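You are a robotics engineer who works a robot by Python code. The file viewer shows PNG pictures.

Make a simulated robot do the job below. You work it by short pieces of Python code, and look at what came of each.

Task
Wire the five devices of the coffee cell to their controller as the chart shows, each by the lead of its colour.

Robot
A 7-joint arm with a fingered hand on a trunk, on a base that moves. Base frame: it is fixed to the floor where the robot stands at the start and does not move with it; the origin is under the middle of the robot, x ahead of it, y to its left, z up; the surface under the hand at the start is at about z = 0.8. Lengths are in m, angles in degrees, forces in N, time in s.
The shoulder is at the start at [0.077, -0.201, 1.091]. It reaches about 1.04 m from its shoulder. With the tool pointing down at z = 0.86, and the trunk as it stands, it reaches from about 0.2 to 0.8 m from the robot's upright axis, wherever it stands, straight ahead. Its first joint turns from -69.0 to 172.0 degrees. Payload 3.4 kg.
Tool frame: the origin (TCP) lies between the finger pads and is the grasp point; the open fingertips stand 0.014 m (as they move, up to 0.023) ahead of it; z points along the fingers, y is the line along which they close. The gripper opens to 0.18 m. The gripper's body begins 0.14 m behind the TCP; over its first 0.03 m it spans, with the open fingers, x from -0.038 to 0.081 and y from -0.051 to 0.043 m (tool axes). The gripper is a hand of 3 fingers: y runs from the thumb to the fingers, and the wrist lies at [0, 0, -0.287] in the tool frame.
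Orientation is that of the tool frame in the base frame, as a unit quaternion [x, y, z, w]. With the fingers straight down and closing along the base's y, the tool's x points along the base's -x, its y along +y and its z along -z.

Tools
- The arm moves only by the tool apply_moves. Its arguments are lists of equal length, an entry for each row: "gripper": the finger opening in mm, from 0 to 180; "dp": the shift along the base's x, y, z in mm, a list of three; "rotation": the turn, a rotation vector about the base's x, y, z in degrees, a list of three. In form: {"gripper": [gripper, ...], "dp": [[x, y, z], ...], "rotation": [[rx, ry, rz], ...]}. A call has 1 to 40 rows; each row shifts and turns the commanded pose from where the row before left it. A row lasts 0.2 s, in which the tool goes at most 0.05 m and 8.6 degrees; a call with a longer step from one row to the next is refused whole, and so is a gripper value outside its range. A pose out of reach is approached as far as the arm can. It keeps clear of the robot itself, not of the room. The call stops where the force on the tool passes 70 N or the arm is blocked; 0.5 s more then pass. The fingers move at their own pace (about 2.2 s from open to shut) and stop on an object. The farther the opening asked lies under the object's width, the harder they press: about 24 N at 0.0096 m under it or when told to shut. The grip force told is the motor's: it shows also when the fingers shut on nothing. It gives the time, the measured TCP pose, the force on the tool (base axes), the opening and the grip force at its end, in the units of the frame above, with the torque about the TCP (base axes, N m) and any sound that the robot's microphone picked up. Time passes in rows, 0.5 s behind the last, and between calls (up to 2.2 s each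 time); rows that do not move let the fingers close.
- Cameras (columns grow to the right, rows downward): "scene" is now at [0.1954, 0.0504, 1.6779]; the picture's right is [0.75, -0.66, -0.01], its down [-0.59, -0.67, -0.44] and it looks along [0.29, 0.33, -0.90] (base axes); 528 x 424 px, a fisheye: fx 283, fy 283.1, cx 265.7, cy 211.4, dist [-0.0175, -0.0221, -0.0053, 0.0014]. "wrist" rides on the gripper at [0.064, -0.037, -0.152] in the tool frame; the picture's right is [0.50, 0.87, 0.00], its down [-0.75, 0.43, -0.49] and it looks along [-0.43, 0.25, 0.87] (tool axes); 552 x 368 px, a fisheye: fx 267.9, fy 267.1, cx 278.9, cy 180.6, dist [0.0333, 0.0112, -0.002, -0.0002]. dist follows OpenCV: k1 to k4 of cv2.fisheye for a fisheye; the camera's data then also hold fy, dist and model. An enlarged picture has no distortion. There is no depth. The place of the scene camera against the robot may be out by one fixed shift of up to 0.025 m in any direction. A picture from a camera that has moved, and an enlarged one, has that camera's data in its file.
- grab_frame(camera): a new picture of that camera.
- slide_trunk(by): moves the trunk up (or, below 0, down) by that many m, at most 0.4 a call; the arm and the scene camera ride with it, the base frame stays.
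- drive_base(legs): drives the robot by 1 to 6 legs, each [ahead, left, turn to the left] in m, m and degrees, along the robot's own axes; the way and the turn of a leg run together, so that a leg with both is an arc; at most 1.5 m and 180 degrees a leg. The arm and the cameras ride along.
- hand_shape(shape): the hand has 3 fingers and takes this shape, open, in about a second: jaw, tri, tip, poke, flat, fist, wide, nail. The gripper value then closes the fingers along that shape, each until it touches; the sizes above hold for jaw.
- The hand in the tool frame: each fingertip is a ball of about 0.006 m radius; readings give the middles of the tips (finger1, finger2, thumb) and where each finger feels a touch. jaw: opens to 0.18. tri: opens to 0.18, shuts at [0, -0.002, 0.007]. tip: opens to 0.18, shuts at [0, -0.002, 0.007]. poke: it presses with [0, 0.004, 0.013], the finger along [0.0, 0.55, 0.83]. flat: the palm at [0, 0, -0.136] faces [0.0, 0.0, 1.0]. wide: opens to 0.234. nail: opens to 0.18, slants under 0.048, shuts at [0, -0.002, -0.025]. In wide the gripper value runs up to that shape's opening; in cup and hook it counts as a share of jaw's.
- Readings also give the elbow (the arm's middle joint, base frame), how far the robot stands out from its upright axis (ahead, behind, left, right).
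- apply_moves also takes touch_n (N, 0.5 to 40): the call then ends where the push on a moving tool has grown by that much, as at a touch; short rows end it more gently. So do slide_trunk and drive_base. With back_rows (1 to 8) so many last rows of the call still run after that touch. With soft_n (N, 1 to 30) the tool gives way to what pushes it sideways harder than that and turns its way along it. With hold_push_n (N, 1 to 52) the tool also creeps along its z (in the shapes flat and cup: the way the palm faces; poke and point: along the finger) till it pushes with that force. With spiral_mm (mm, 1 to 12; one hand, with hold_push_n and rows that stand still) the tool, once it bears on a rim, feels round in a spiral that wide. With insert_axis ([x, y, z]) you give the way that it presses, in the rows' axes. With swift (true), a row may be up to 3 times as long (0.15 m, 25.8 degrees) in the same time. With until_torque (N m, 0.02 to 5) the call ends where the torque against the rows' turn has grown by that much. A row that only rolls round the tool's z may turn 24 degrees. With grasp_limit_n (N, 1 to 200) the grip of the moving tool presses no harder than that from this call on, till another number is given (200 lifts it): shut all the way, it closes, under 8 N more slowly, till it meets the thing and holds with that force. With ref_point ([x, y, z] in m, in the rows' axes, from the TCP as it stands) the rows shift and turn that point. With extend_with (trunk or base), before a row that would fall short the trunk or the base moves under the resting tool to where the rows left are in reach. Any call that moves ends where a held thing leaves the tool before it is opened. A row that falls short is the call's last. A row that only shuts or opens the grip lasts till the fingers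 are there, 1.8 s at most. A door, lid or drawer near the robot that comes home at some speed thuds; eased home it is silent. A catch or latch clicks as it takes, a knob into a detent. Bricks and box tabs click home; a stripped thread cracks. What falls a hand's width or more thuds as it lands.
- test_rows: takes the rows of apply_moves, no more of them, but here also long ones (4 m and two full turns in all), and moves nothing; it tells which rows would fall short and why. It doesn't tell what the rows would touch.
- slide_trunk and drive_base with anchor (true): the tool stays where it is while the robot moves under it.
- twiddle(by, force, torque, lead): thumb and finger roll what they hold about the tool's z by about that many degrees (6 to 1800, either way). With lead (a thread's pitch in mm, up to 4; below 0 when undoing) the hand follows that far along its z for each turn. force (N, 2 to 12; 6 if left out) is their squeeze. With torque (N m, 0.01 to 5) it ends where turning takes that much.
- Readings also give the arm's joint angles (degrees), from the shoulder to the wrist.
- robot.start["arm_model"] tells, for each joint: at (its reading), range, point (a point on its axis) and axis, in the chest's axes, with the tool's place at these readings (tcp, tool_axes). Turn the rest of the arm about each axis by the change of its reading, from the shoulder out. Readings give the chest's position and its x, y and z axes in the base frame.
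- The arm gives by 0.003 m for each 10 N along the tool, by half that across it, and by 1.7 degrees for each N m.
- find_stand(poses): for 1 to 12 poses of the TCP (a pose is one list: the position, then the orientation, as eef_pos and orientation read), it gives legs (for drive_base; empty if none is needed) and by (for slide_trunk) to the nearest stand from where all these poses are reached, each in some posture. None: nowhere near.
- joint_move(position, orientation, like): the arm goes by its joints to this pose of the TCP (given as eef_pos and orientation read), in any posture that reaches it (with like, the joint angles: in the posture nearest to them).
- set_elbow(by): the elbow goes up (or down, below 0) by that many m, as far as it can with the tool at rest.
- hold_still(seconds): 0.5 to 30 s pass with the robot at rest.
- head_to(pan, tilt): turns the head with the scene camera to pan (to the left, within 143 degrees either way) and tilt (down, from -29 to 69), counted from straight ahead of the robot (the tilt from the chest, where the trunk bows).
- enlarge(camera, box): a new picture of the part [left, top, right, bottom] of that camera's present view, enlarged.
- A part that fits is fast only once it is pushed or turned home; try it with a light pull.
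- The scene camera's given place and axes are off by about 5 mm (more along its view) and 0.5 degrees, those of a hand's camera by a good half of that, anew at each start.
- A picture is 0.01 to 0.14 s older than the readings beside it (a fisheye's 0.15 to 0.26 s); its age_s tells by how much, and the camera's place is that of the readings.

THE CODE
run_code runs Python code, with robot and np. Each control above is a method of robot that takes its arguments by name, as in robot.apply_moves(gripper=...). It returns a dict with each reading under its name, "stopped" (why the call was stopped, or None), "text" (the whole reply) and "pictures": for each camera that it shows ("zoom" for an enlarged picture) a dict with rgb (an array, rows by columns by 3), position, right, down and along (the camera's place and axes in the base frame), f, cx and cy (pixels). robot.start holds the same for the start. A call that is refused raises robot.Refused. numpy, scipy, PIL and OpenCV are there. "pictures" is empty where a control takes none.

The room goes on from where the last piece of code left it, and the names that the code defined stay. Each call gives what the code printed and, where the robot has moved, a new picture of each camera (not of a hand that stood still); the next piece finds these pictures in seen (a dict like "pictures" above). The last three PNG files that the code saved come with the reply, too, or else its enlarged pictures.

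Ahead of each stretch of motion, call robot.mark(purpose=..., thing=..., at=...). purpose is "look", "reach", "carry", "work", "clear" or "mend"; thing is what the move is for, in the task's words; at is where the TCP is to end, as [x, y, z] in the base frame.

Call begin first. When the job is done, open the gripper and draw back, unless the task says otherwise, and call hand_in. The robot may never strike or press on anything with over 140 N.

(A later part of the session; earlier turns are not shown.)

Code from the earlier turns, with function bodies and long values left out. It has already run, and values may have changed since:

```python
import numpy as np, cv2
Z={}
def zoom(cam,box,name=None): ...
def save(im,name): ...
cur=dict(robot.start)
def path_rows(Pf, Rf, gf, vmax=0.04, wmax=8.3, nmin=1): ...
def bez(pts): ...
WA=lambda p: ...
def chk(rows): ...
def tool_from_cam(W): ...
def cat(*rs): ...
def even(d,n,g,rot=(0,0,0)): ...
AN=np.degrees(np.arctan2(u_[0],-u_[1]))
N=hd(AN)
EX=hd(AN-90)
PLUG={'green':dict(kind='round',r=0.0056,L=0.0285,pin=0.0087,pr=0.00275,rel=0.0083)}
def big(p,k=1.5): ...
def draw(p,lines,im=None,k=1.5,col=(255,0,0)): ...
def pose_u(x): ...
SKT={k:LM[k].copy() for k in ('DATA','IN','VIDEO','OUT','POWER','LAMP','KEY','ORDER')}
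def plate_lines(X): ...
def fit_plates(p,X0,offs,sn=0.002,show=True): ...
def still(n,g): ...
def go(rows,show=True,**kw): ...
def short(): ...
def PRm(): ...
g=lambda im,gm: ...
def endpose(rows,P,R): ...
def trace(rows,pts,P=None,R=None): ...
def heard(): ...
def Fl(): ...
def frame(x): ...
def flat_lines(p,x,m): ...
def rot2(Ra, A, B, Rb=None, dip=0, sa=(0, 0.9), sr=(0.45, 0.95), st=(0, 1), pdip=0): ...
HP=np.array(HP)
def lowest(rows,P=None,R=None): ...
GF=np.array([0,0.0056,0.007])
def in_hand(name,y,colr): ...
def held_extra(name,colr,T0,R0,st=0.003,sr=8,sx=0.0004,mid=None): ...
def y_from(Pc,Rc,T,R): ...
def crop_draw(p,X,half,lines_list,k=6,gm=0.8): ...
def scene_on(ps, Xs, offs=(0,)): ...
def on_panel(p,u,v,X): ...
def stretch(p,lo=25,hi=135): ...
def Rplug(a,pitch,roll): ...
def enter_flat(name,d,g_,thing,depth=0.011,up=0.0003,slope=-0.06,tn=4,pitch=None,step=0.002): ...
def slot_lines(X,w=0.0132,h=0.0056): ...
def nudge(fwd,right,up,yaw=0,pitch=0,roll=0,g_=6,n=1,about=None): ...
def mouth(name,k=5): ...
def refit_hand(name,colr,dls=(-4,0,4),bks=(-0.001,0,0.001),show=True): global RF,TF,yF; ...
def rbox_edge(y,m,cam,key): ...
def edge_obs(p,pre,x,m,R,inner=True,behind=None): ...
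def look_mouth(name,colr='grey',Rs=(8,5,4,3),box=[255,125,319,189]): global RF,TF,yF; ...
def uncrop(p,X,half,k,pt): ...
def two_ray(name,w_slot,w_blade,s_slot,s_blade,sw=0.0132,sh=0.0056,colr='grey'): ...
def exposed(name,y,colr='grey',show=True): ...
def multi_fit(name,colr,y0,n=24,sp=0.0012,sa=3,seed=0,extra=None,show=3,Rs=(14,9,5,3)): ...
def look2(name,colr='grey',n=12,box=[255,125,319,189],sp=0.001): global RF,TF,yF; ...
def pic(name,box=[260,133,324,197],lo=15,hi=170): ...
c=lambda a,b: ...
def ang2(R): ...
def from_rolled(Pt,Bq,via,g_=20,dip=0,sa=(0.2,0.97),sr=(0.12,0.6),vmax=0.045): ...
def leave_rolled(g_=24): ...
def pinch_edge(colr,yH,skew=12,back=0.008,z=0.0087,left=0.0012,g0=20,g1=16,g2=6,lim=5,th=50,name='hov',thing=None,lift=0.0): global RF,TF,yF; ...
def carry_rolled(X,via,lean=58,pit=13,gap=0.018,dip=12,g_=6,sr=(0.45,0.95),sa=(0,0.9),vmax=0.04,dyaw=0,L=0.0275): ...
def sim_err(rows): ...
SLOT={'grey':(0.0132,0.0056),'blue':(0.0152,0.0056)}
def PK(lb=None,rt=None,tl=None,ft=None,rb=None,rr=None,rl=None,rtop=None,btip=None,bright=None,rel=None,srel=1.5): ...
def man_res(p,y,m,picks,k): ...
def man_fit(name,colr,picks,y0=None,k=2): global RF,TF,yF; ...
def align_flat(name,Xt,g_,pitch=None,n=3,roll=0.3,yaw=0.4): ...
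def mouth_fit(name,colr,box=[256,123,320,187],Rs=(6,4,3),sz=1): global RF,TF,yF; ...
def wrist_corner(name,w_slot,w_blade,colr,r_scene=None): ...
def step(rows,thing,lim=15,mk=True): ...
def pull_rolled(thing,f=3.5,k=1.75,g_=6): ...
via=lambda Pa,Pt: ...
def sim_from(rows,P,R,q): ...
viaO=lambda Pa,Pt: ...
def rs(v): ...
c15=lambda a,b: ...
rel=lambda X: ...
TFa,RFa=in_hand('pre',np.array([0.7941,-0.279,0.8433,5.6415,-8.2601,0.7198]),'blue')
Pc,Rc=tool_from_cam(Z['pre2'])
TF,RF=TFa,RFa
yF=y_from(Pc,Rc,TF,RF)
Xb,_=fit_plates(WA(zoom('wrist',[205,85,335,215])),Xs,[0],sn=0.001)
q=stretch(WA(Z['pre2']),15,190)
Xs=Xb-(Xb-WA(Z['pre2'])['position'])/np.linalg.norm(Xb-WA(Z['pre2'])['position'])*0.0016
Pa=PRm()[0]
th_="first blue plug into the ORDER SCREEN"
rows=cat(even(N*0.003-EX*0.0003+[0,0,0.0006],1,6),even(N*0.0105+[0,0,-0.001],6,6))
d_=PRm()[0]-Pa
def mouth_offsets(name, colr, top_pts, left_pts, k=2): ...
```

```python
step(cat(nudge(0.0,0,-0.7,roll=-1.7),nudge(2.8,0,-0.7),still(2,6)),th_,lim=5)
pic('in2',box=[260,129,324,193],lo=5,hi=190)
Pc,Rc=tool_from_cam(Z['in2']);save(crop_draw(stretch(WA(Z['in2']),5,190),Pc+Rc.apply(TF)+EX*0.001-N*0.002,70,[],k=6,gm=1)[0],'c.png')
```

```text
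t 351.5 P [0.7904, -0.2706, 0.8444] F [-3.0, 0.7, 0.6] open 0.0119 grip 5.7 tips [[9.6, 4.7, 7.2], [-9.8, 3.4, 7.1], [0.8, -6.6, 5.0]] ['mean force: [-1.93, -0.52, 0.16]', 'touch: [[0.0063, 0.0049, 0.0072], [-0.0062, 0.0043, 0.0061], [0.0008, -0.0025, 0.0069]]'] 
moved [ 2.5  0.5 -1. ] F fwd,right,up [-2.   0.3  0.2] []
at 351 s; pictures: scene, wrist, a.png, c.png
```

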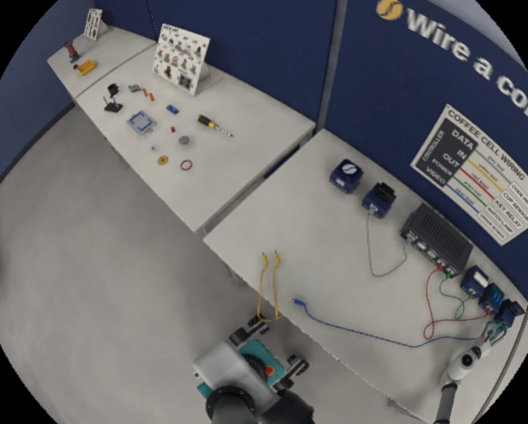

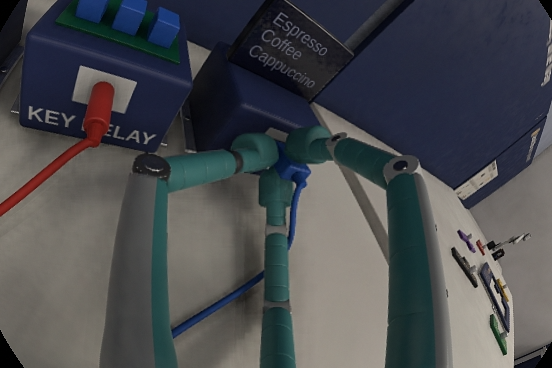

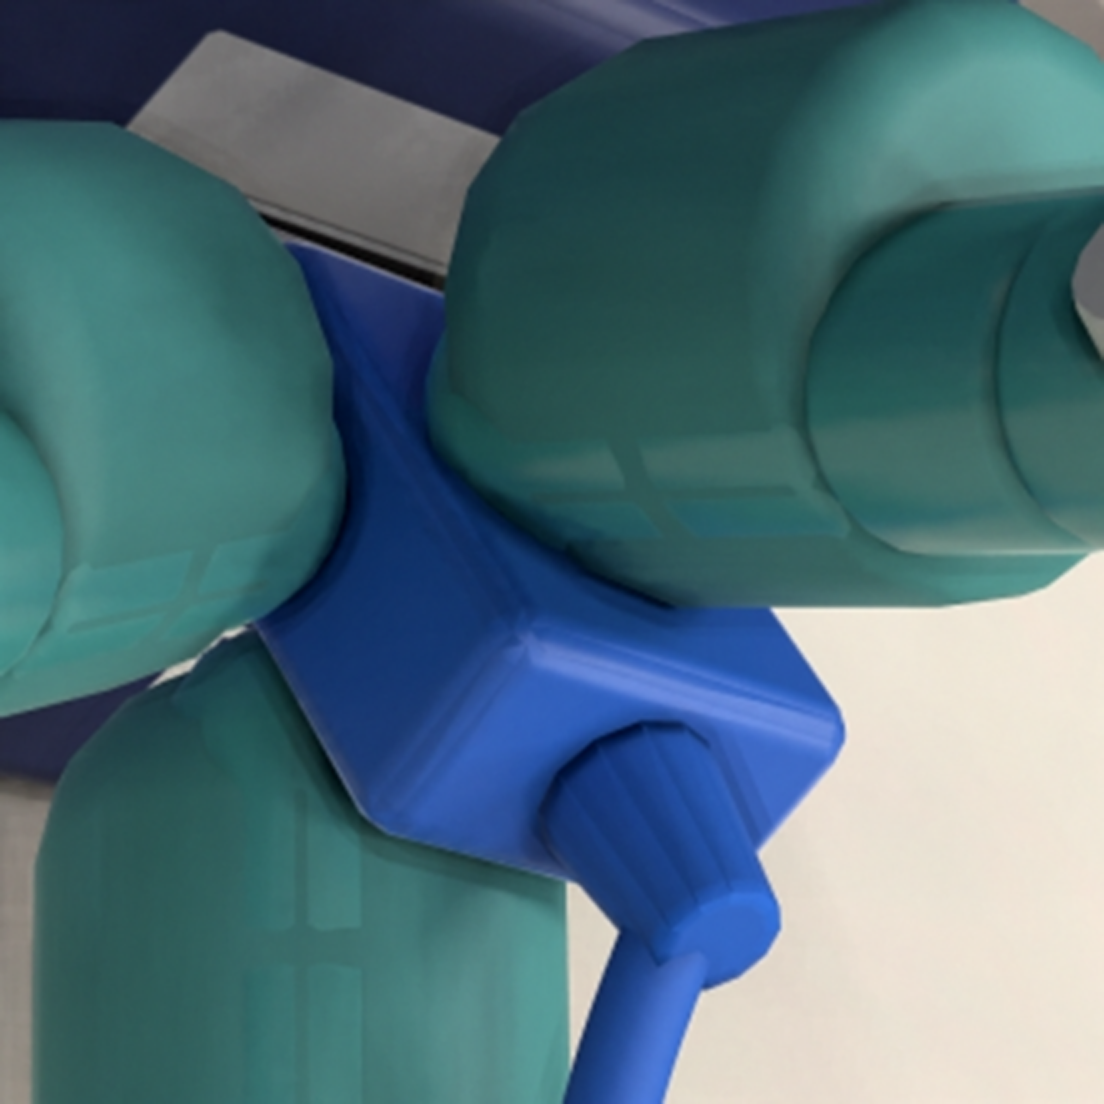

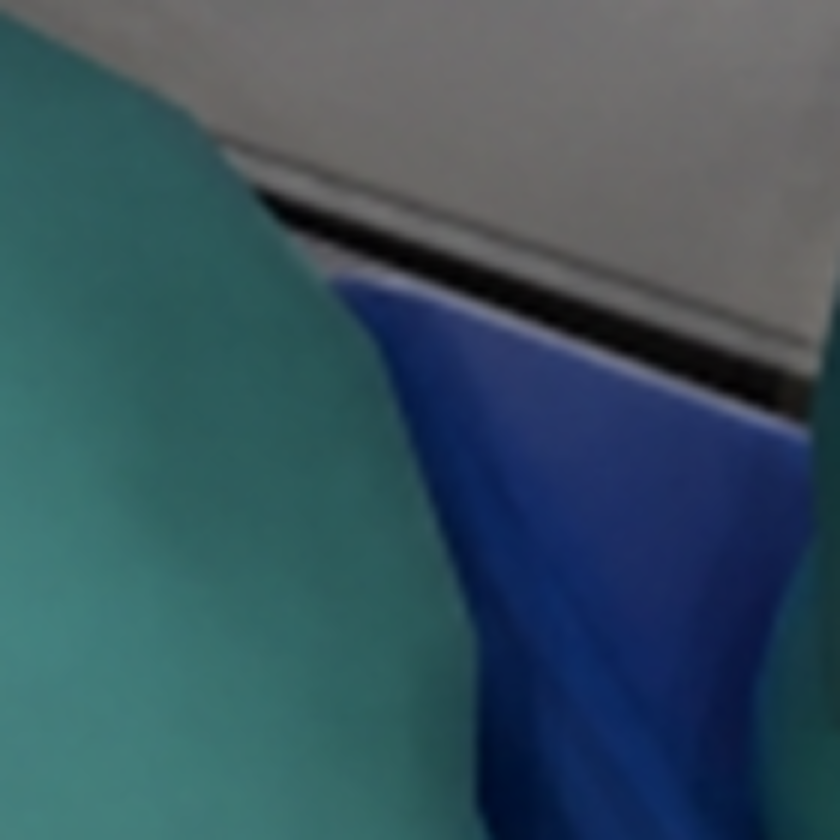

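```python
step(cat(nudge(2.8,-0.3,-0.8),nudge(2.5,0,-1.8,pitch=-0.5,about=GF),nudge(2.2,0.2,-2.0,pitch=-0.5,about=GF),still(2,6)),th_)
pic('in3',box=[262,132,326,196],lo=5,hi=190);print(ang2(PRm()[1]),np.round(lowest(still(1,6))[-1].min()*1000,1))
```

```text
t 352.5 P [0.7955, -0.2674, 0.8426] F [-8.5, 2.2, 3.2] open 0.0114 grip 14.2 tips [[10.2, 5.8, 5.8], [-9.7, 2.8, 6.1], [0.1, -3.3, 4.2]] ['mean force: [-7.24, 2.67, 2.45]', 'touch: [[0.0062, 0.0037, 0.0057], [-0.0066, 0.0018, 0.0055], [0.0, 0.0006, 0.005]]'] 
moved [ 6.1 -2.8 -1.6] F fwd,right,up [-6.9 -3.4  2.4] []
(np.float64(5.779127148491602), np.float64(59.53163881992465), np.float64(-92.47493941292282), np.float64(14.341791394837935)) 4.0
at 353 s; pictures: scene, wrist, a.png, c.png
```

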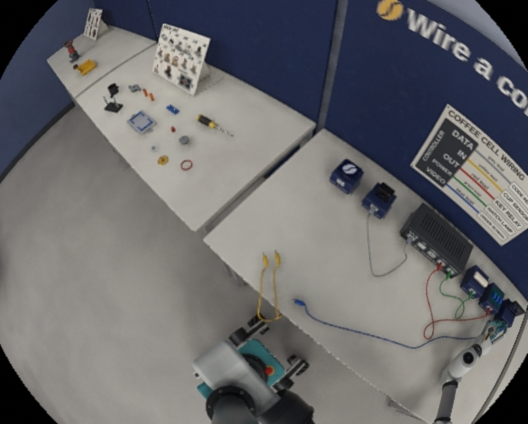

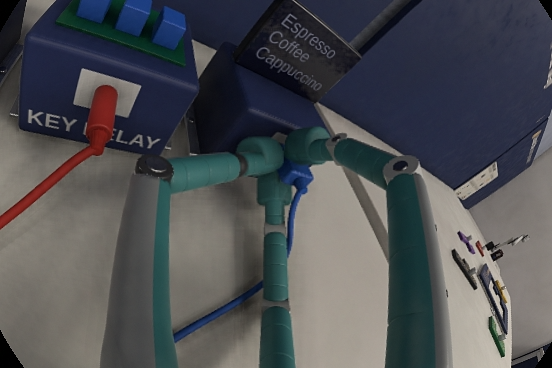

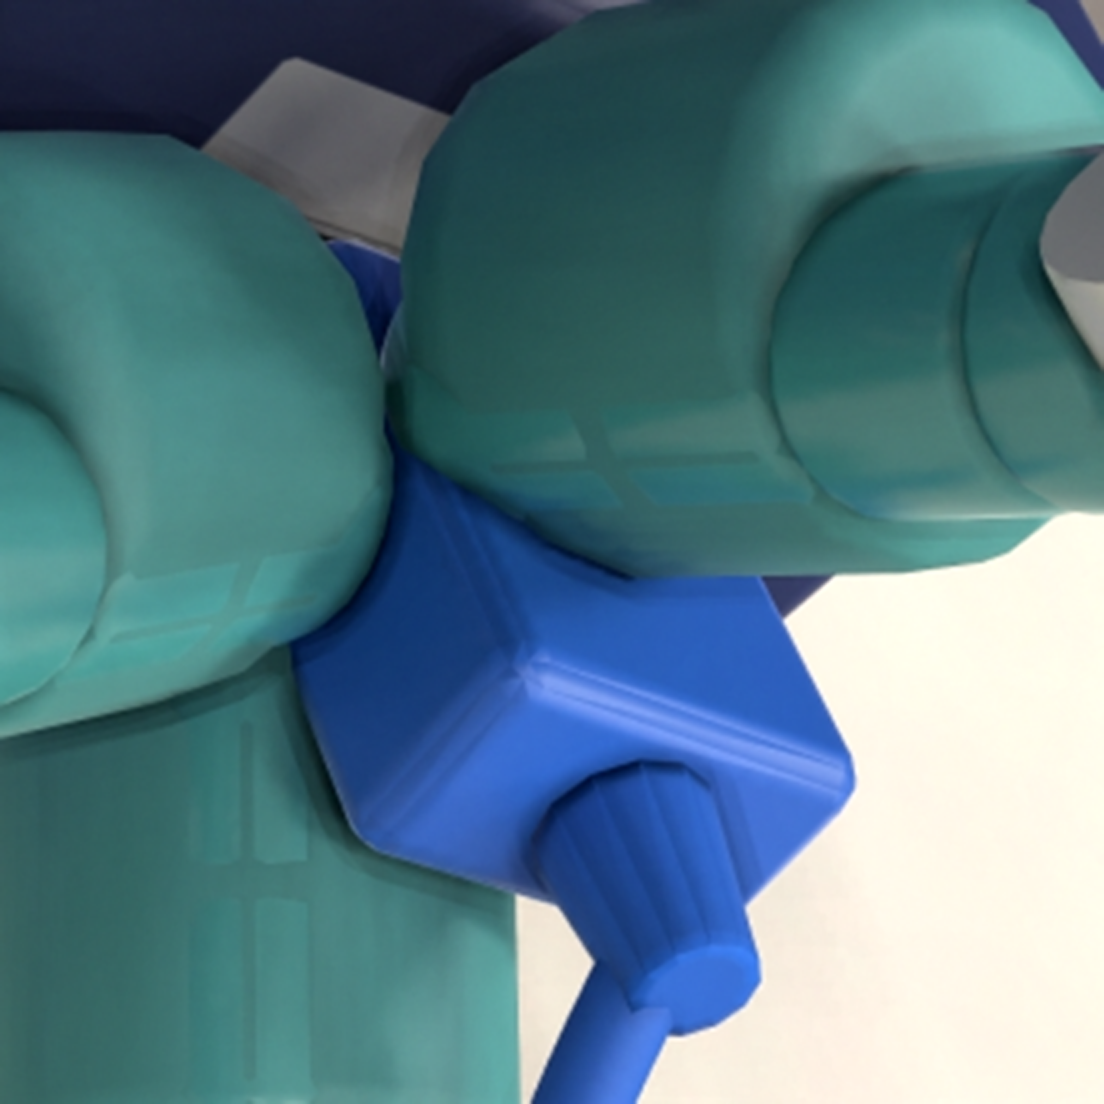

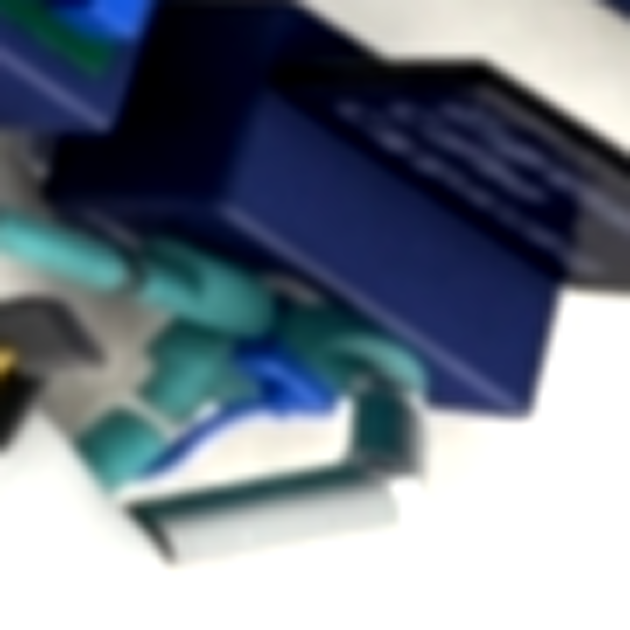

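```python
d=man_fit('in3','blue',PK(lb=[(292,660),(322,750),(356,828)],rt=[(761,578),(850,760)],tl=[(455,500),(515,645)],ft=[(350,243),(400,262)],rb=[(385,853),(548,903)],rr=[(848,802),(748,902)],rl=[(510,683),(378,825)],rtop=[(550,678),(830,772)],rel=[(695,990)],srel=2))
p=WA(Z['in3']);top=on_panel(p,*c(400,95),Xs);fr=on_panel(p,*c(385,256),Xs);print('plate seen above the plug',round(top[1]-fr[1],2),'-> gap',round((top[1]-fr[1]-5.9)/0.7,1))
mouth_offsets('in3','blue',[(330,70),(440,110)],[(275,75),(210,142)])
```

```text
[ 0.8229 -0.2808  0.8416 -0.2441 -5.7946 -1.54  ] [ 1.3 -2.2  0.2  1.2 -0.2  2.4  1.6 -0.7  0.1 -0.2 -2.2 -0.4 -0.7 -0.3 -0.6  1.   0.8 -0.2 -0.7]
lean 66.0 skew 8.2 roll skew 2.4 pinch from rear 12.7 off the axis 5.2 -0.9
to go: fwd,right,up [-4.84 -2.38  2.33] yaw err -6.0 pitch -5.8 roll -1.5
plate seen above the plug 8.31 -> gap 3.4
 if the tip is 0 mm in: slot middle lies right 2.54, up -2.07
 if the tip is 1 mm in: slot middle lies right 1.68, up -1.52
 if the tip is 2 mm in: slot middle lies right 0.82, up -0.96
 if the tip is 3 mm in: slot middle lies right -0.04, up -0.40
at 353 s; pictures: a.png
```

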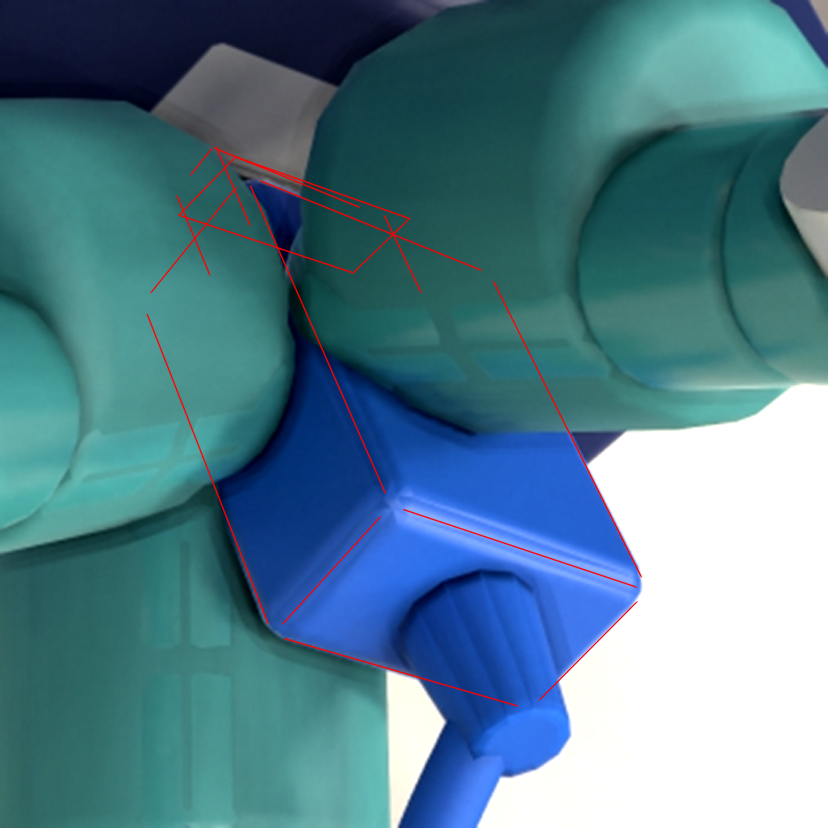

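```python
step(cat(nudge(0.8,2.3,-1.2,roll=1.0),still(2,6)),th_)
pic('in4',box=[262,132,326,196],lo=5,hi=190);print(ang2(PRm()[1]),np.round(lowest(still(1,6))[-1].min()*1000,1))
```

```text
t 353.2 P [0.7958, -0.2679, 0.8422] F [-8.3, 5.9, 3.4] open 0.0115 grip 15.1 tips [[9.6, 4.0, 6.4], [-9.3, 0.5, 6.5], [-0.7, -3.8, 3.5]] ['mean force: [-8.45, 4.76, 3.39]', 'touch: [[0.0066, 0.0039, 0.0068], [-0.0056, 0.0024, 0.0054], [-0.0004, 0.0001, 0.0045]]'] 
moved [ 0.2  1.  -1.6] F fwd,right,up [-7.9 -5.6  3.4] []
(np.float64(5.779127148491602), np.float64(60.26509832394545), np.float64(-91.55284699451872), np.float64(14.372974033499862)) 2.7
at 353 s; pictures: scene, wrist, a.png, c.png
```

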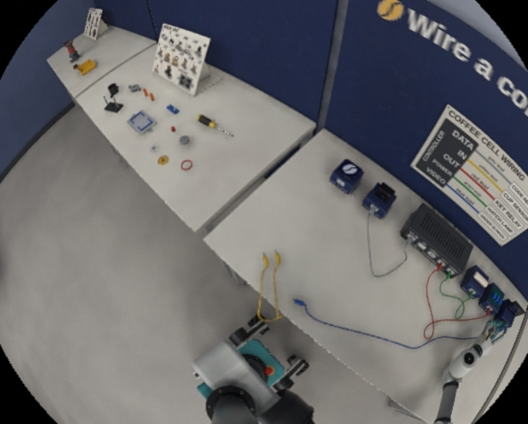

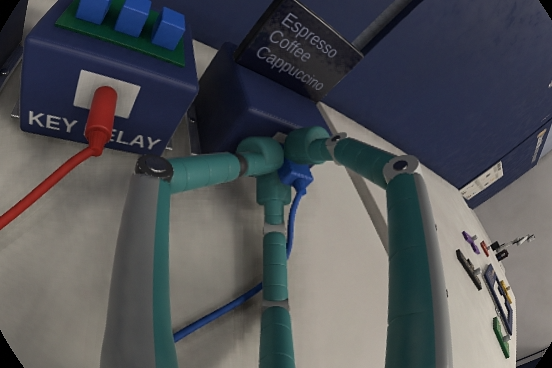

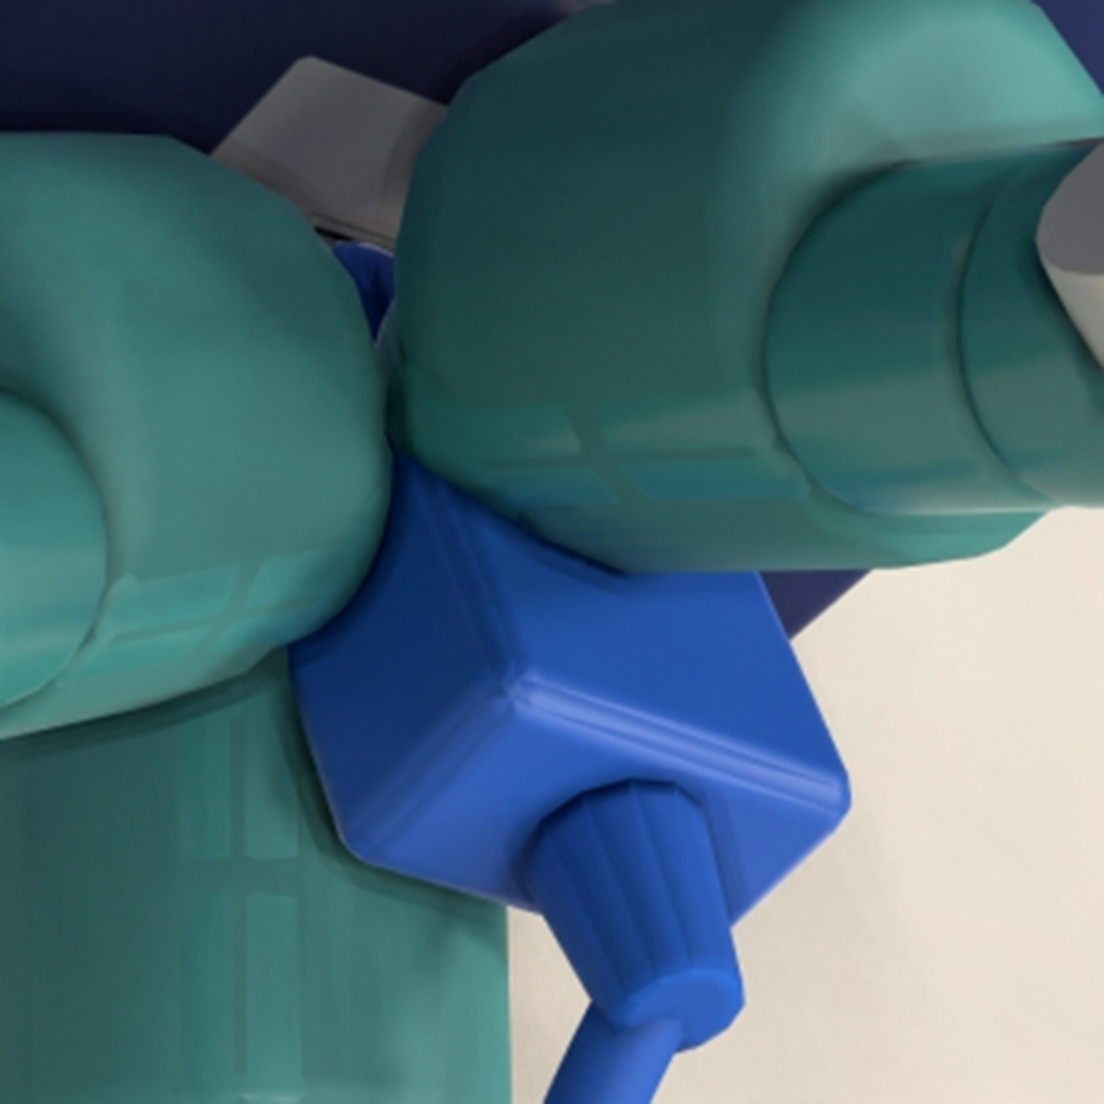

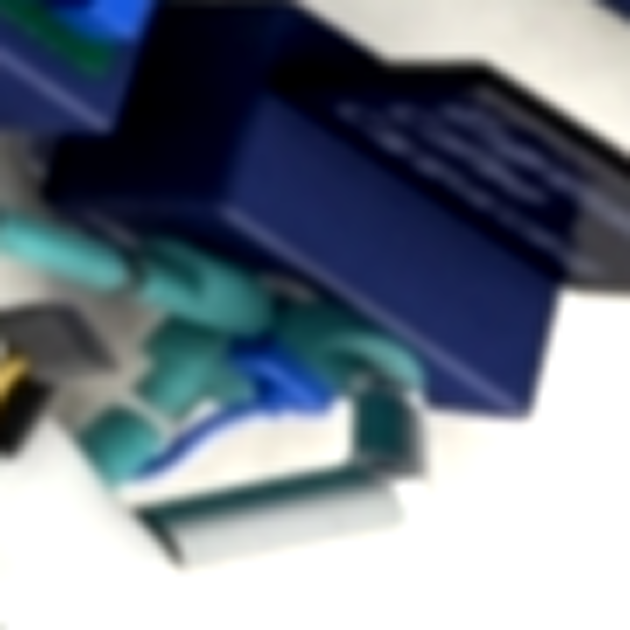

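```python
rows=cat(nudge(-2.8,-2.4,1.6,pitch=-1.0,about=GF,g_=10),nudge(-0.8,0,0,pitch=-1.0,about=GF,g_=16),nudge(-1.5,0,0,pitch=-1.0,about=GF,g_=23),nudge(-7,-3,0,g_=23),still(1,23))
robot.mark(purpose="clear",thing="first blue plug, part way in the ORDER SCREEN, to regrip it upright",at=list(endpose(rows,*PRm())[0]))
go(rows,False,grasp_limit_n=6);short();print(heard(),cur['joint angles'])
Z['free']=zoom('wrist',[240,110,320,190]);q=stretch(WA(Z['free']),5,200);save(cv2.resize(q['rgb'],None,fx=2,fy=2,interpolation=cv2.INTER_CUBIC),'a.png')
```

```text
t 354.8 P [0.7872, -0.2676, 0.8419] F [1.8, 0.3, 0.2] open 0.0231 grip 0.0 tips [[14.5, 8.9, 6.0], [-16.8, 11.4, 8.3], [-0.2, -18.0, 8.6]] [] 
[] [66.4, 73.0, -82.5, 89.9, -17.7, -42.3, -167.6]
at 355 s; pictures: scene, wrist, a.png
```

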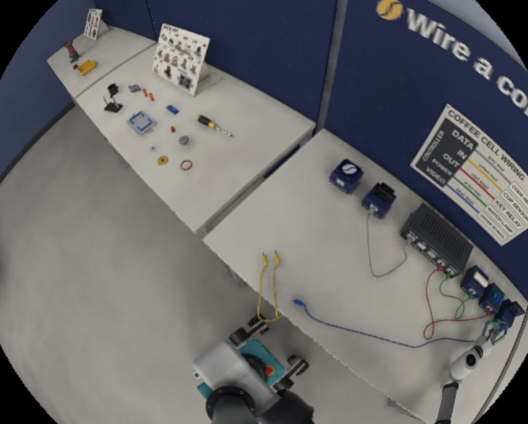

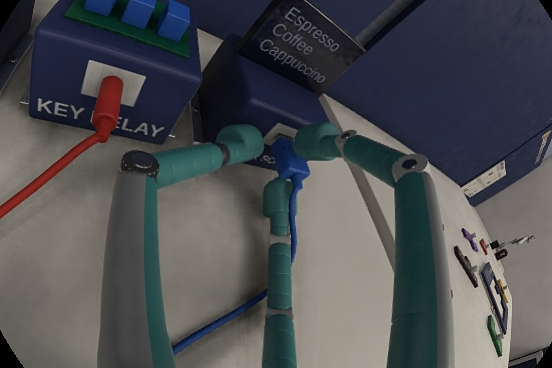

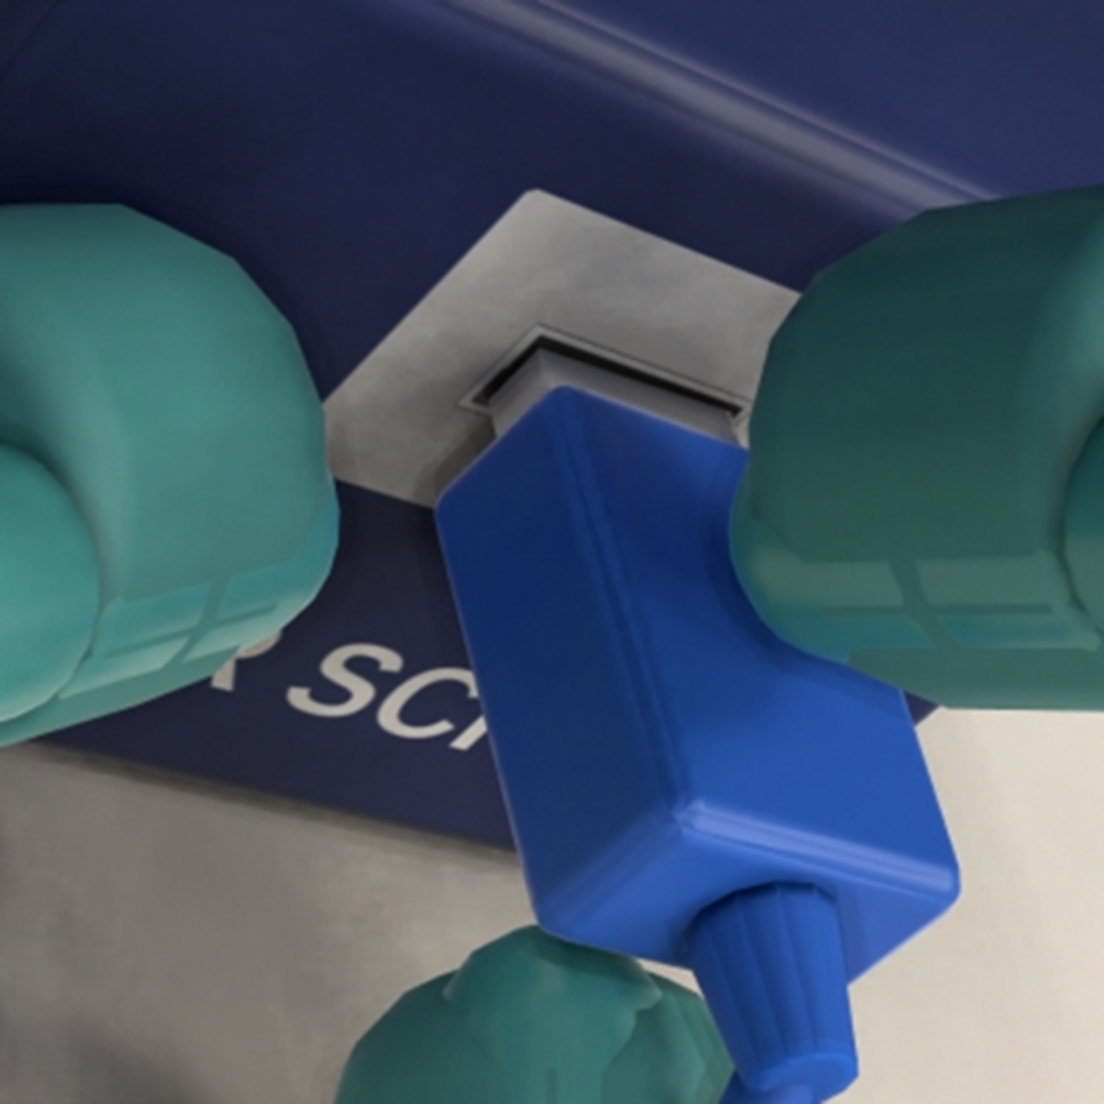

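```python
Xs,_=fit_plates(WA(Z['free']),Xs,[0],sn=0.002)
y0=np.r_[Xs+N*0.003,AN,3,0]
d=man_fit('free','blue',PK(lb=[(441,530),(487,735),(534,912)],rt=[(904,694),(957,870)],tl=[(575,420),(680,800)],ft=[(585,391),(670,422),(745,451)],rb=[(560,938),(688,967)],rr=[(952,908),(852,980)],rl=[(670,828),(555,915)],rtop=[(715,820),(940,885)],rel=[(803,1078)],srel=3),y0=y0)
exposed('free',yF,'blue');Pc,Rc=PRm();print(ang2(Rc),np.round(lowest(still(1,6))[-1][3:6]*1000,1))
save(g(zoom('wrist',[230,190,350,360])['rgb'],0.8),'b.png')
```

```text
socket [ 0.8179 -0.2802  0.8422] n 0.7855 spacing 1.0 rot [-0.03  0.11 -0.06] pts [[0, 12, 10, 0]] med mm 0.014
[ 0.8214 -0.281   0.8416  3.0856  1.5154 -1.3748] [ 0.3 -2.8 -0.4  2.  -0.1  1.6  1.8 -0.3  0.  -0.8 -0.8  0.8  0.5 -1.9  0.9 -0.6  1.3  0.9 -0.2 -0.4]
lean 63.6 skew 18.7 roll skew 0.9 pinch from rear 5.5 off the axis 7.8 1.2
to go: fwd,right,up [-3.43 -1.14  0.57] yaw err -2.7 pitch 1.5 roll -1.4
free blade top seen up to [5.75 6.   7.4  6.2 ] pitch 1.5
(np.float64(5.779127148491602), np.float64(60.29612989458243), np.float64(-91.37706331375561), np.float64(17.25322544220833)) [ 7.8 11.7 19.4]
at 355 s; pictures: a.png, b.png
```

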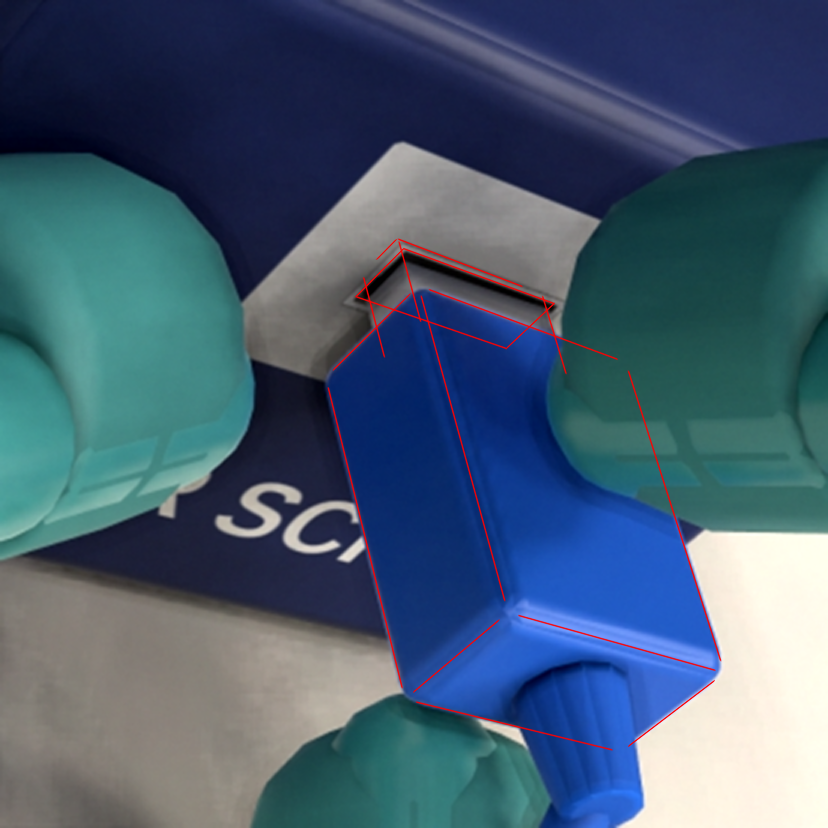

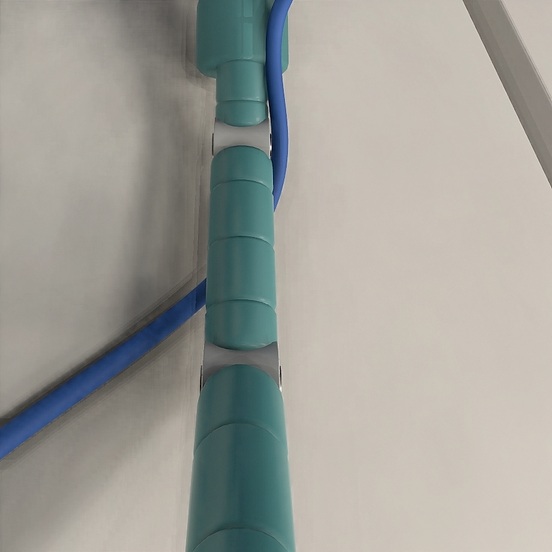

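```python
yS=yF.copy();mB=PLUG['blue'];uS=pose_u(yS)[0];rearS=yS[:3]-uS*(mB['pin']+mB['L'])
def tips_at(o): 
    r=0.0066+o*0.00049;return np.array([[r*0.866,r*0.5,0.007],[-r*0.866,r*0.5,0.007],[0,-r-0.0003,0.007]])
def box_gap(P,y,m):
    u,s_,up=frame(y);c_=y[:3]-u*(m['pin']+m['L']/2);l=np.abs(np.stack([(P-c_)@u,(P-c_)@s_,(P-c_)@up],-1))-[m['L']/2,m['w']/2,m['h']/2];return np.linalg.norm(np.maximum(l,0),axis=-1)
C0=np.array([0,0,0.007])
def unroll_rows(y,m,lean=75,o=33,back=0.006,g_end=27):
    Pa,Ra=PRm();A0=ang2(Ra);u=pose_u(y)[0];rear=y[:3]-u*(m['pin']+m['L']);ca=Pa+Ra.apply(C0)
    Rf=rot2(Ra,A0,(AN,lean,0,0),sr=(0.03,0.97),st=(0.3,1),pdip=13)
    ce=rear+u*(back+0.007*np.cos(np.radians(lean)));cm=rear-u*0.012
    cf=bez([ca,cm+(ca-rear-u*((ca-rear)@u))*0.5,cm,cm,ce])
    rows=path_rows(lambda s:cf(s)-Rf(s).apply(C0),Rf,lambda s:o if s<0.93 else g_end,0.02)
    return rows,ce-Rf(1).apply(C0)
rows,Pt=unroll_rows(yS,mB);ok=chk(rows);print(sim_err(rows)[::3])
print('lowest',np.round(lowest(rows).min(1)*1000-3))
T=trace(rows,tips_at(33));print('tips to plug',np.round((box_gap(T,yS,mB)-0.006)*1000).T.tolist())
caps=tips_at(33)*[1.32,1.32,0]+[0,0,-0.001];T=trace(rows,caps);print('caps to plug',np.round((box_gap(T,yS,mB)-0.0095)*1000).T.tolist());print('caps to panel',np.round(((Xs-T)@N-0.0095)*1000).min(1))
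KEYp=SKT['KEY']+[0.003,0.002,0];T=trace(rows,HP[:9,:3]*[1.06,1.06,1]);ax=np.array([KEYp-N*t for t in np.linspace(0,0.04,9)]);print('hand to KEY plug',np.round(np.linalg.norm(T[:,:,None]-ax,axis=-1).min((1,2))*1000-15))
```

```text
16 rows: every row is in reach
[[   0   71   73  -88   90  -17  -42 -166]
 [   0   88   75 -102   95   10  -43 -171]
 [   0  104   76 -112   94   37  -38 -171]
 [   0  104   79 -113   91   48  -22 -162]
 [   0   66   80  -78   82   24    1 -127]
 [   0   41   73  -48   77   22    8 -125]]
lowest [ 5.  8. 11. 12. 14. 16. 17. 18. 18. 19. 19. 19. 19. 19. 20. 20.]
tips to plug [[9.0, 8.0, 7.0, 6.0, 5.0, 6.0, 7.0, 9.0, 10.0, 10.0, 10.0, 8.0, 6.0, 5.0, 5.0, 5.0], [7.0, 10.0, 14.0, 17.0, 19.0, 20.0, 20.0, 19.0, 17.0, 15.0, 13.0, 10.0, 7.0, 5.0, 5.0, 5.0], [16.0, 14.0, 12.0, 10.0, 7.0, 5.0, 3.0, 2.0, 3.0, 4.0, 6.0, 8.0, 9.0, 10.0, 10.0, 11.0]]
caps to plug [[14.0, 14.0, 13.0, 13.0, 13.0, 13.0, 14.0, 15.0, 16.0, 16.0, 16.0, 15.0, 13.0, 11.0, 9.0, 8.0], [13.0, 17.0, 20.0, 24.0, 26.0, 26.0, 26.0, 25.0, 23.0, 21.0, 19.0, 17.0, 14.0, 11.0, 9.0, 8.0], [22.0, 21.0, 19.0, 16.0, 13.0, 11.0, 10.0, 9.0, 10.0, 11.0, 13.0, 15.0, 16.0, 16.0, 16.0, 16.0]]
caps to panel [10. 14. 17. 18. 19. 19. 19. 19. 19. 20. 21. 21. 21. 20. 18. 15.]
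hand to KEY plug [15. 19. 26. 35. 46. 58. 70. 77. 84. 85. 82. 80. 77. 75. 73. 72.]
at 355 s; pictures: scene, wrist
```

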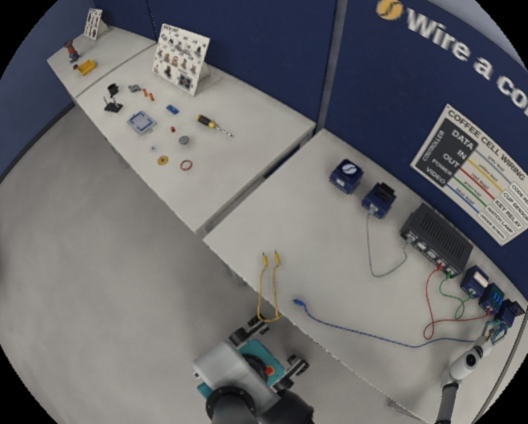

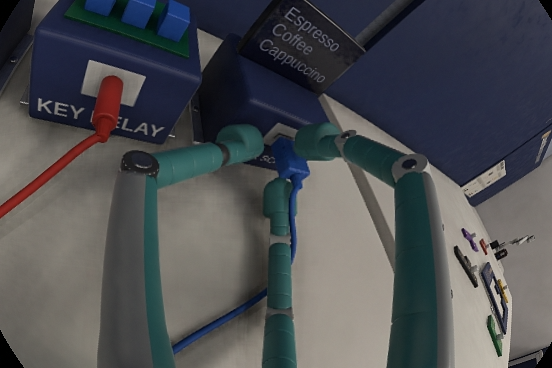

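```python
def unroll_rows(y,m,lean=75,o=33,back=0.006,g_end=29,pdip=13,st=(0.3,1),out=0.02,end_out=0.0,sr=(0.03,0.95),dip=0):
    Pa,Ra=PRm();A0=ang2(Ra);u=pose_u(y)[0];rear=y[:3]-u*(m['pin']+m['L']);ca=Pa+Ra.apply(C0)
    Rf=rot2(Ra,A0,(AN,lean,0,0),sr=sr,st=st,pdip=pdip,dip=dip)
    ce=rear+u*(back+0.007*np.cos(np.radians(lean))-end_out);cm=rear-u*out
    cf=bez([ca,cm+(ca-rear-u*((ca-rear)@u))*0.5+[0,0,0.003],cm+[0,0,0.003],cm,ce])
    rows=path_rows(lambda s:cf(s)-Rf(s).apply(C0),Rf,lambda s:o if s<0.93 else g_end,0.02)
    return rows,ce-Rf(1).apply(C0)
for lean in (62,68,80):
    for pdip in (2,7):
        for st in ((0,0.6),(0.4,1)):
            rows,Pt=unroll_rows(yS,mB,lean=lean,pdip=pdip,st=st,out=0.025);E_=sim_err(rows)
            print(lean,pdip,st,len(E_),'err',E_[:,0].max(),'step',np.abs(np.diff(E_[:,1:],axis=0)).max(0),'min',E_[:,1:].min(0),'max',E_[:,1:].max(0),'end',E_[-1,1:],'low',np.round(lowest(rows).min()*1000-3))
```

```text
62 2 (0, 0.6) 15 err 34 step [ 6  2  5  2 18  5 12] min [  70   74 -109   84  -18  -42 -172] max [ 102   82  -87   96   90  -10 -147] end [ 100   78 -107   84   90  -11 -172] low 5.0
62 2 (0.4, 1) 15 err 34 step [ 5  2  4  3 17  5 10] min [  70   74 -108   84  -18  -42 -172] max [ 101   81  -88   96   90  -11 -149] end [ 100   78 -106   84   90  -11 -172] low 5.0
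62 7 (0, 0.6) 15 err 34 step [ 5  2  4  3 14  5  8] min [  70   74 -109   84  -18  -42 -172] max [ 102   81  -88   97   90  -10 -156] end [ 100   78 -106   84   90  -11 -172] low 5.0
62 7 (0.4, 1) 15 err 34 step [ 5  2  4  3 13  6  8] min [  70   74 -108   84  -18  -42 -172] max [ 101   81  -88   97   90  -11 -157] end [ 100   78 -106   84   90  -11 -172] low 5.0
68 2 (0, 0.6) 15 err 0 step [5 2 5 3 5 6 7] min [  69   74  -95   75  -18  -41 -165] max [  81   82  -82   94   14    8 -107] end [  71   78  -84   75   13    8 -107] low 5.0
68 2 (0.4, 1) 15 err 0 step [3 1 3 4 7 7 5] min [  70   74  -99   79  -18  -42 -165] max [  87   82  -88   96   35    5 -125] end [  80   78  -95   79   33    5 -125] low 5.0
68 7 (0, 0.6) 15 err 0 step [6 2 6 4 8 7 9] min [  70   74 -103   78  -18  -41 -165] max [  92   82  -87   96   32    6 -121] end [  78   78  -93   78   29    6 -121] low 5.0
68 7 (0.4, 1) 16 err 0 step [5 1 4 3 9 8 6] min [  70   74 -106   80  -18  -42 -165] max [  96   81  -88   97   46    5 -131] end [  83   78  -97   80   40    5 -131] low 5.0
80 2 (0, 0.6) 16 err 0 step [29  6 36  5 17  9 21] min [  20   58  -93   65  -53  -41 -165] max [ 76  82 -13  91 -14  20 -89] end [ 27  58 -14  65 -34  20 -89] low 2.0
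80 2 (0.4, 1) 16 err 0 step [26  5 30  6 15  9 20] min [  27   64  -97   70  -18  -42 -165] max [  85   82  -26   96   16   14 -105] end [  28   64  -26   70   -6   14 -109] low 5.0
80 7 (0, 0.6) 16 err 0 step [25  4 28  4 10  7 17] min [  24   63  -99   69  -22  -41 -165] max [  84   83  -23   92    0   15 -105] end [  28   63  -25   69  -10   15 -105] low 5.0
80 7 (0.4, 1) 16 err 0 step [32  5 34  6 14  9 16] min [  28   66 -103   72  -18  -42 -165] max [  94   82  -30   97   32   12 -116] end [  29   66  -30   72    5   12 -117] low 5.0
at 355 s; pictures: none, as the robot has not moved
```

```python
rows,Pt=unroll_rows(yS,mB,lean=68,pdip=4,st=(0,0.6),out=0.024,g_end=33,sr=(0.02,0.85));rows=cat(rows,still(1,33))
rows['gripper'][0]=25;rows['gripper'][1]=29
ok=chk(rows);E_=sim_err(rows);print(np.abs(np.diff(E_[:,1:],axis=0)).max(0),E_[-1]);print('lowest',np.round(lowest(rows).min(1)*1000-3))
T=trace(rows,tips_at(33));print('tips to plug',np.round((box_gap(T,yS,mB)-0.006)*1000).T.tolist())
if ok:
    robot.mark(purpose="reach",thing="first blue plug, to press it home with an upright hand",at=list(Pt))
    go(rows,False);short();print(cur['joint angles'],heard())
    Z['up']=zoom('wrist',[235,110,325,200]);q=stretch(WA(Z['up']),5,200);save(draw(q,flat_lines(q,yS,mB)+plate_lines(Xs),k=2),'a.png')
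```

```text
17 rows: every row is in reach
[7 2 8 4 6 6 8] [   0   73   78  -86   76   17    8 -110]
lowest [ 5.  6.  7.  9. 10. 10. 11. 12. 14. 15. 17. 19. 22. 23. 23. 23. 23.]
tips to plug [[9.0, 9.0, 9.0, 11.0, 13.0, 15.0, 16.0, 18.0, 19.0, 19.0, 19.0, 17.0, 13.0, 8.0, 5.0, 5.0, 5.0], [7.0, 11.0, 16.0, 20.0, 23.0, 25.0, 26.0, 26.0, 25.0, 23.0, 21.0, 19.0, 15.0, 9.0, 5.0, 5.0, 5.0], [16.0, 15.0, 13.0, 11.0, 10.0, 9.0, 8.0, 9.0, 9.0, 10.0, 10.0, 11.0, 10.0, 10.0, 10.0, 10.0, 10.0]]
 t 359.5 P [0.7863, -0.2835, 0.8419] F [-0.2, 0.3, -0.6] open 0.0316 grip 0.0 tips [[19.1, 12.3, 7.7], [-20.1, 11.4, 6.8], [-0.1, -23.1, 7.1]] [] 
[92.4, 79.2, -106.7, 83.1, 50.9, 3.4, -140.9] []
at 360 s; pictures: scene, wrist, a.png
```

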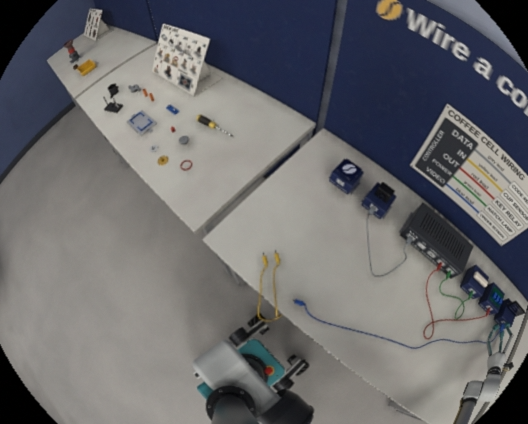

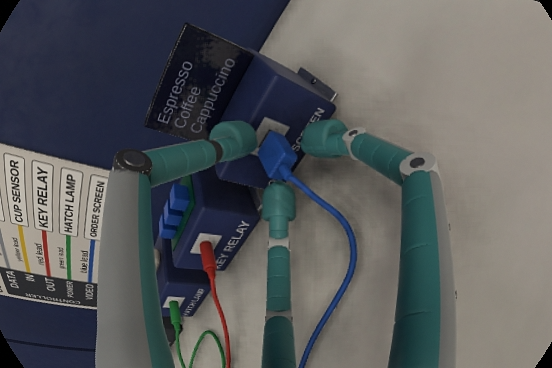

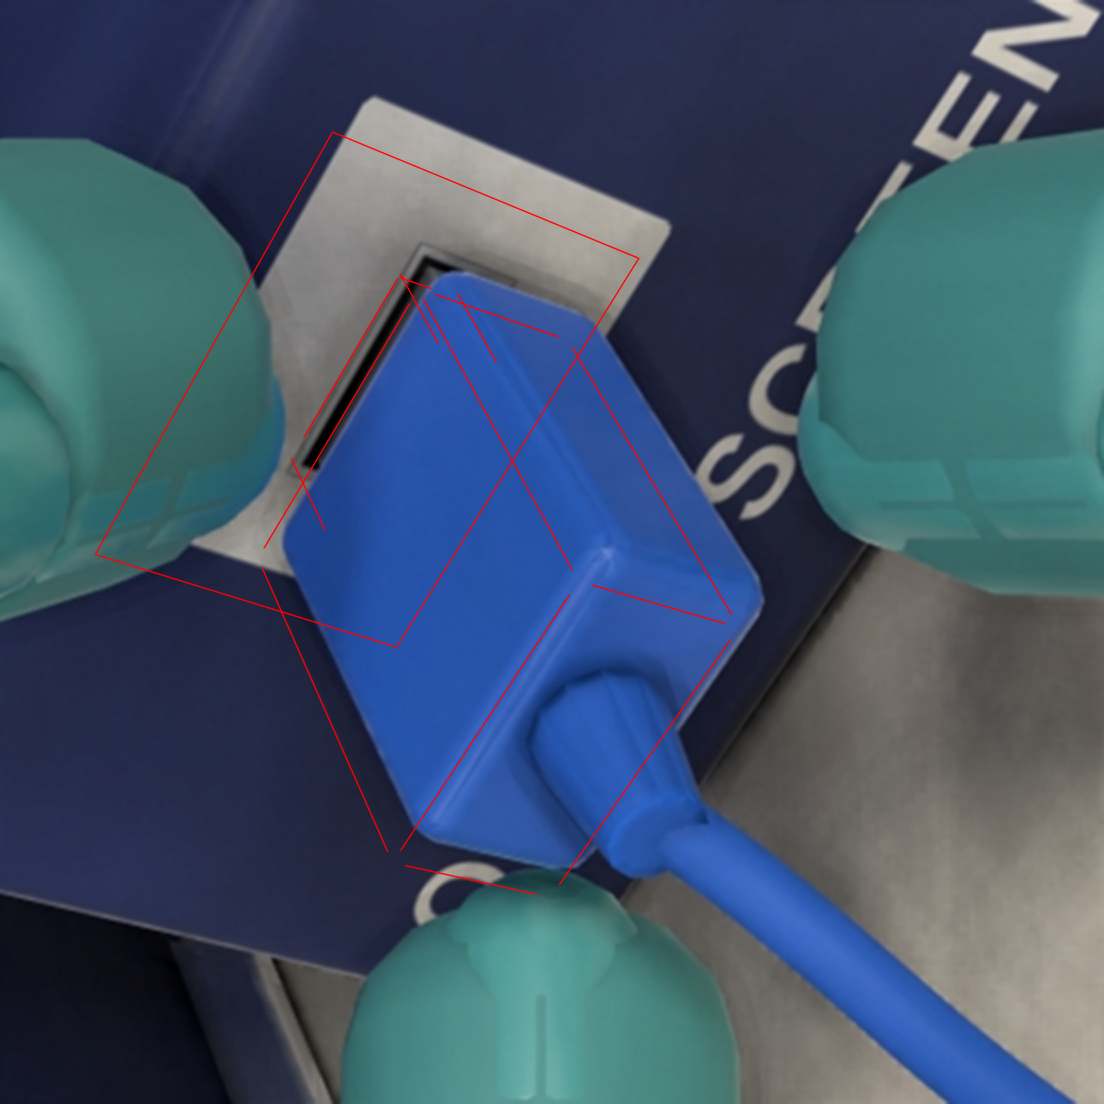

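```python
import inspect, types
Z['up']=zoom('wrist',[205,85,335,215])
p=WA(Z['up'])
Xn,_=fit_plates(p,Xs,(0,))
q=stretch(p,15,190)
save(draw(q,plate_lines(Xn)+flat_lines(q,yS,PLUG['blue']),k=1.5),'a.png')
save(big(q,1.5),'b.png')
print(p['rgb'].shape)
```

```text
socket [ 0.8169 -0.2835  0.8421] n 0.7842 spacing 1.0 rot [-0.03  0.02 -0.05] pts [[15, 4, 6, 3]] med mm 0.006
(552, 552, 3)
at 360 s; pictures: a.png, b.png
```

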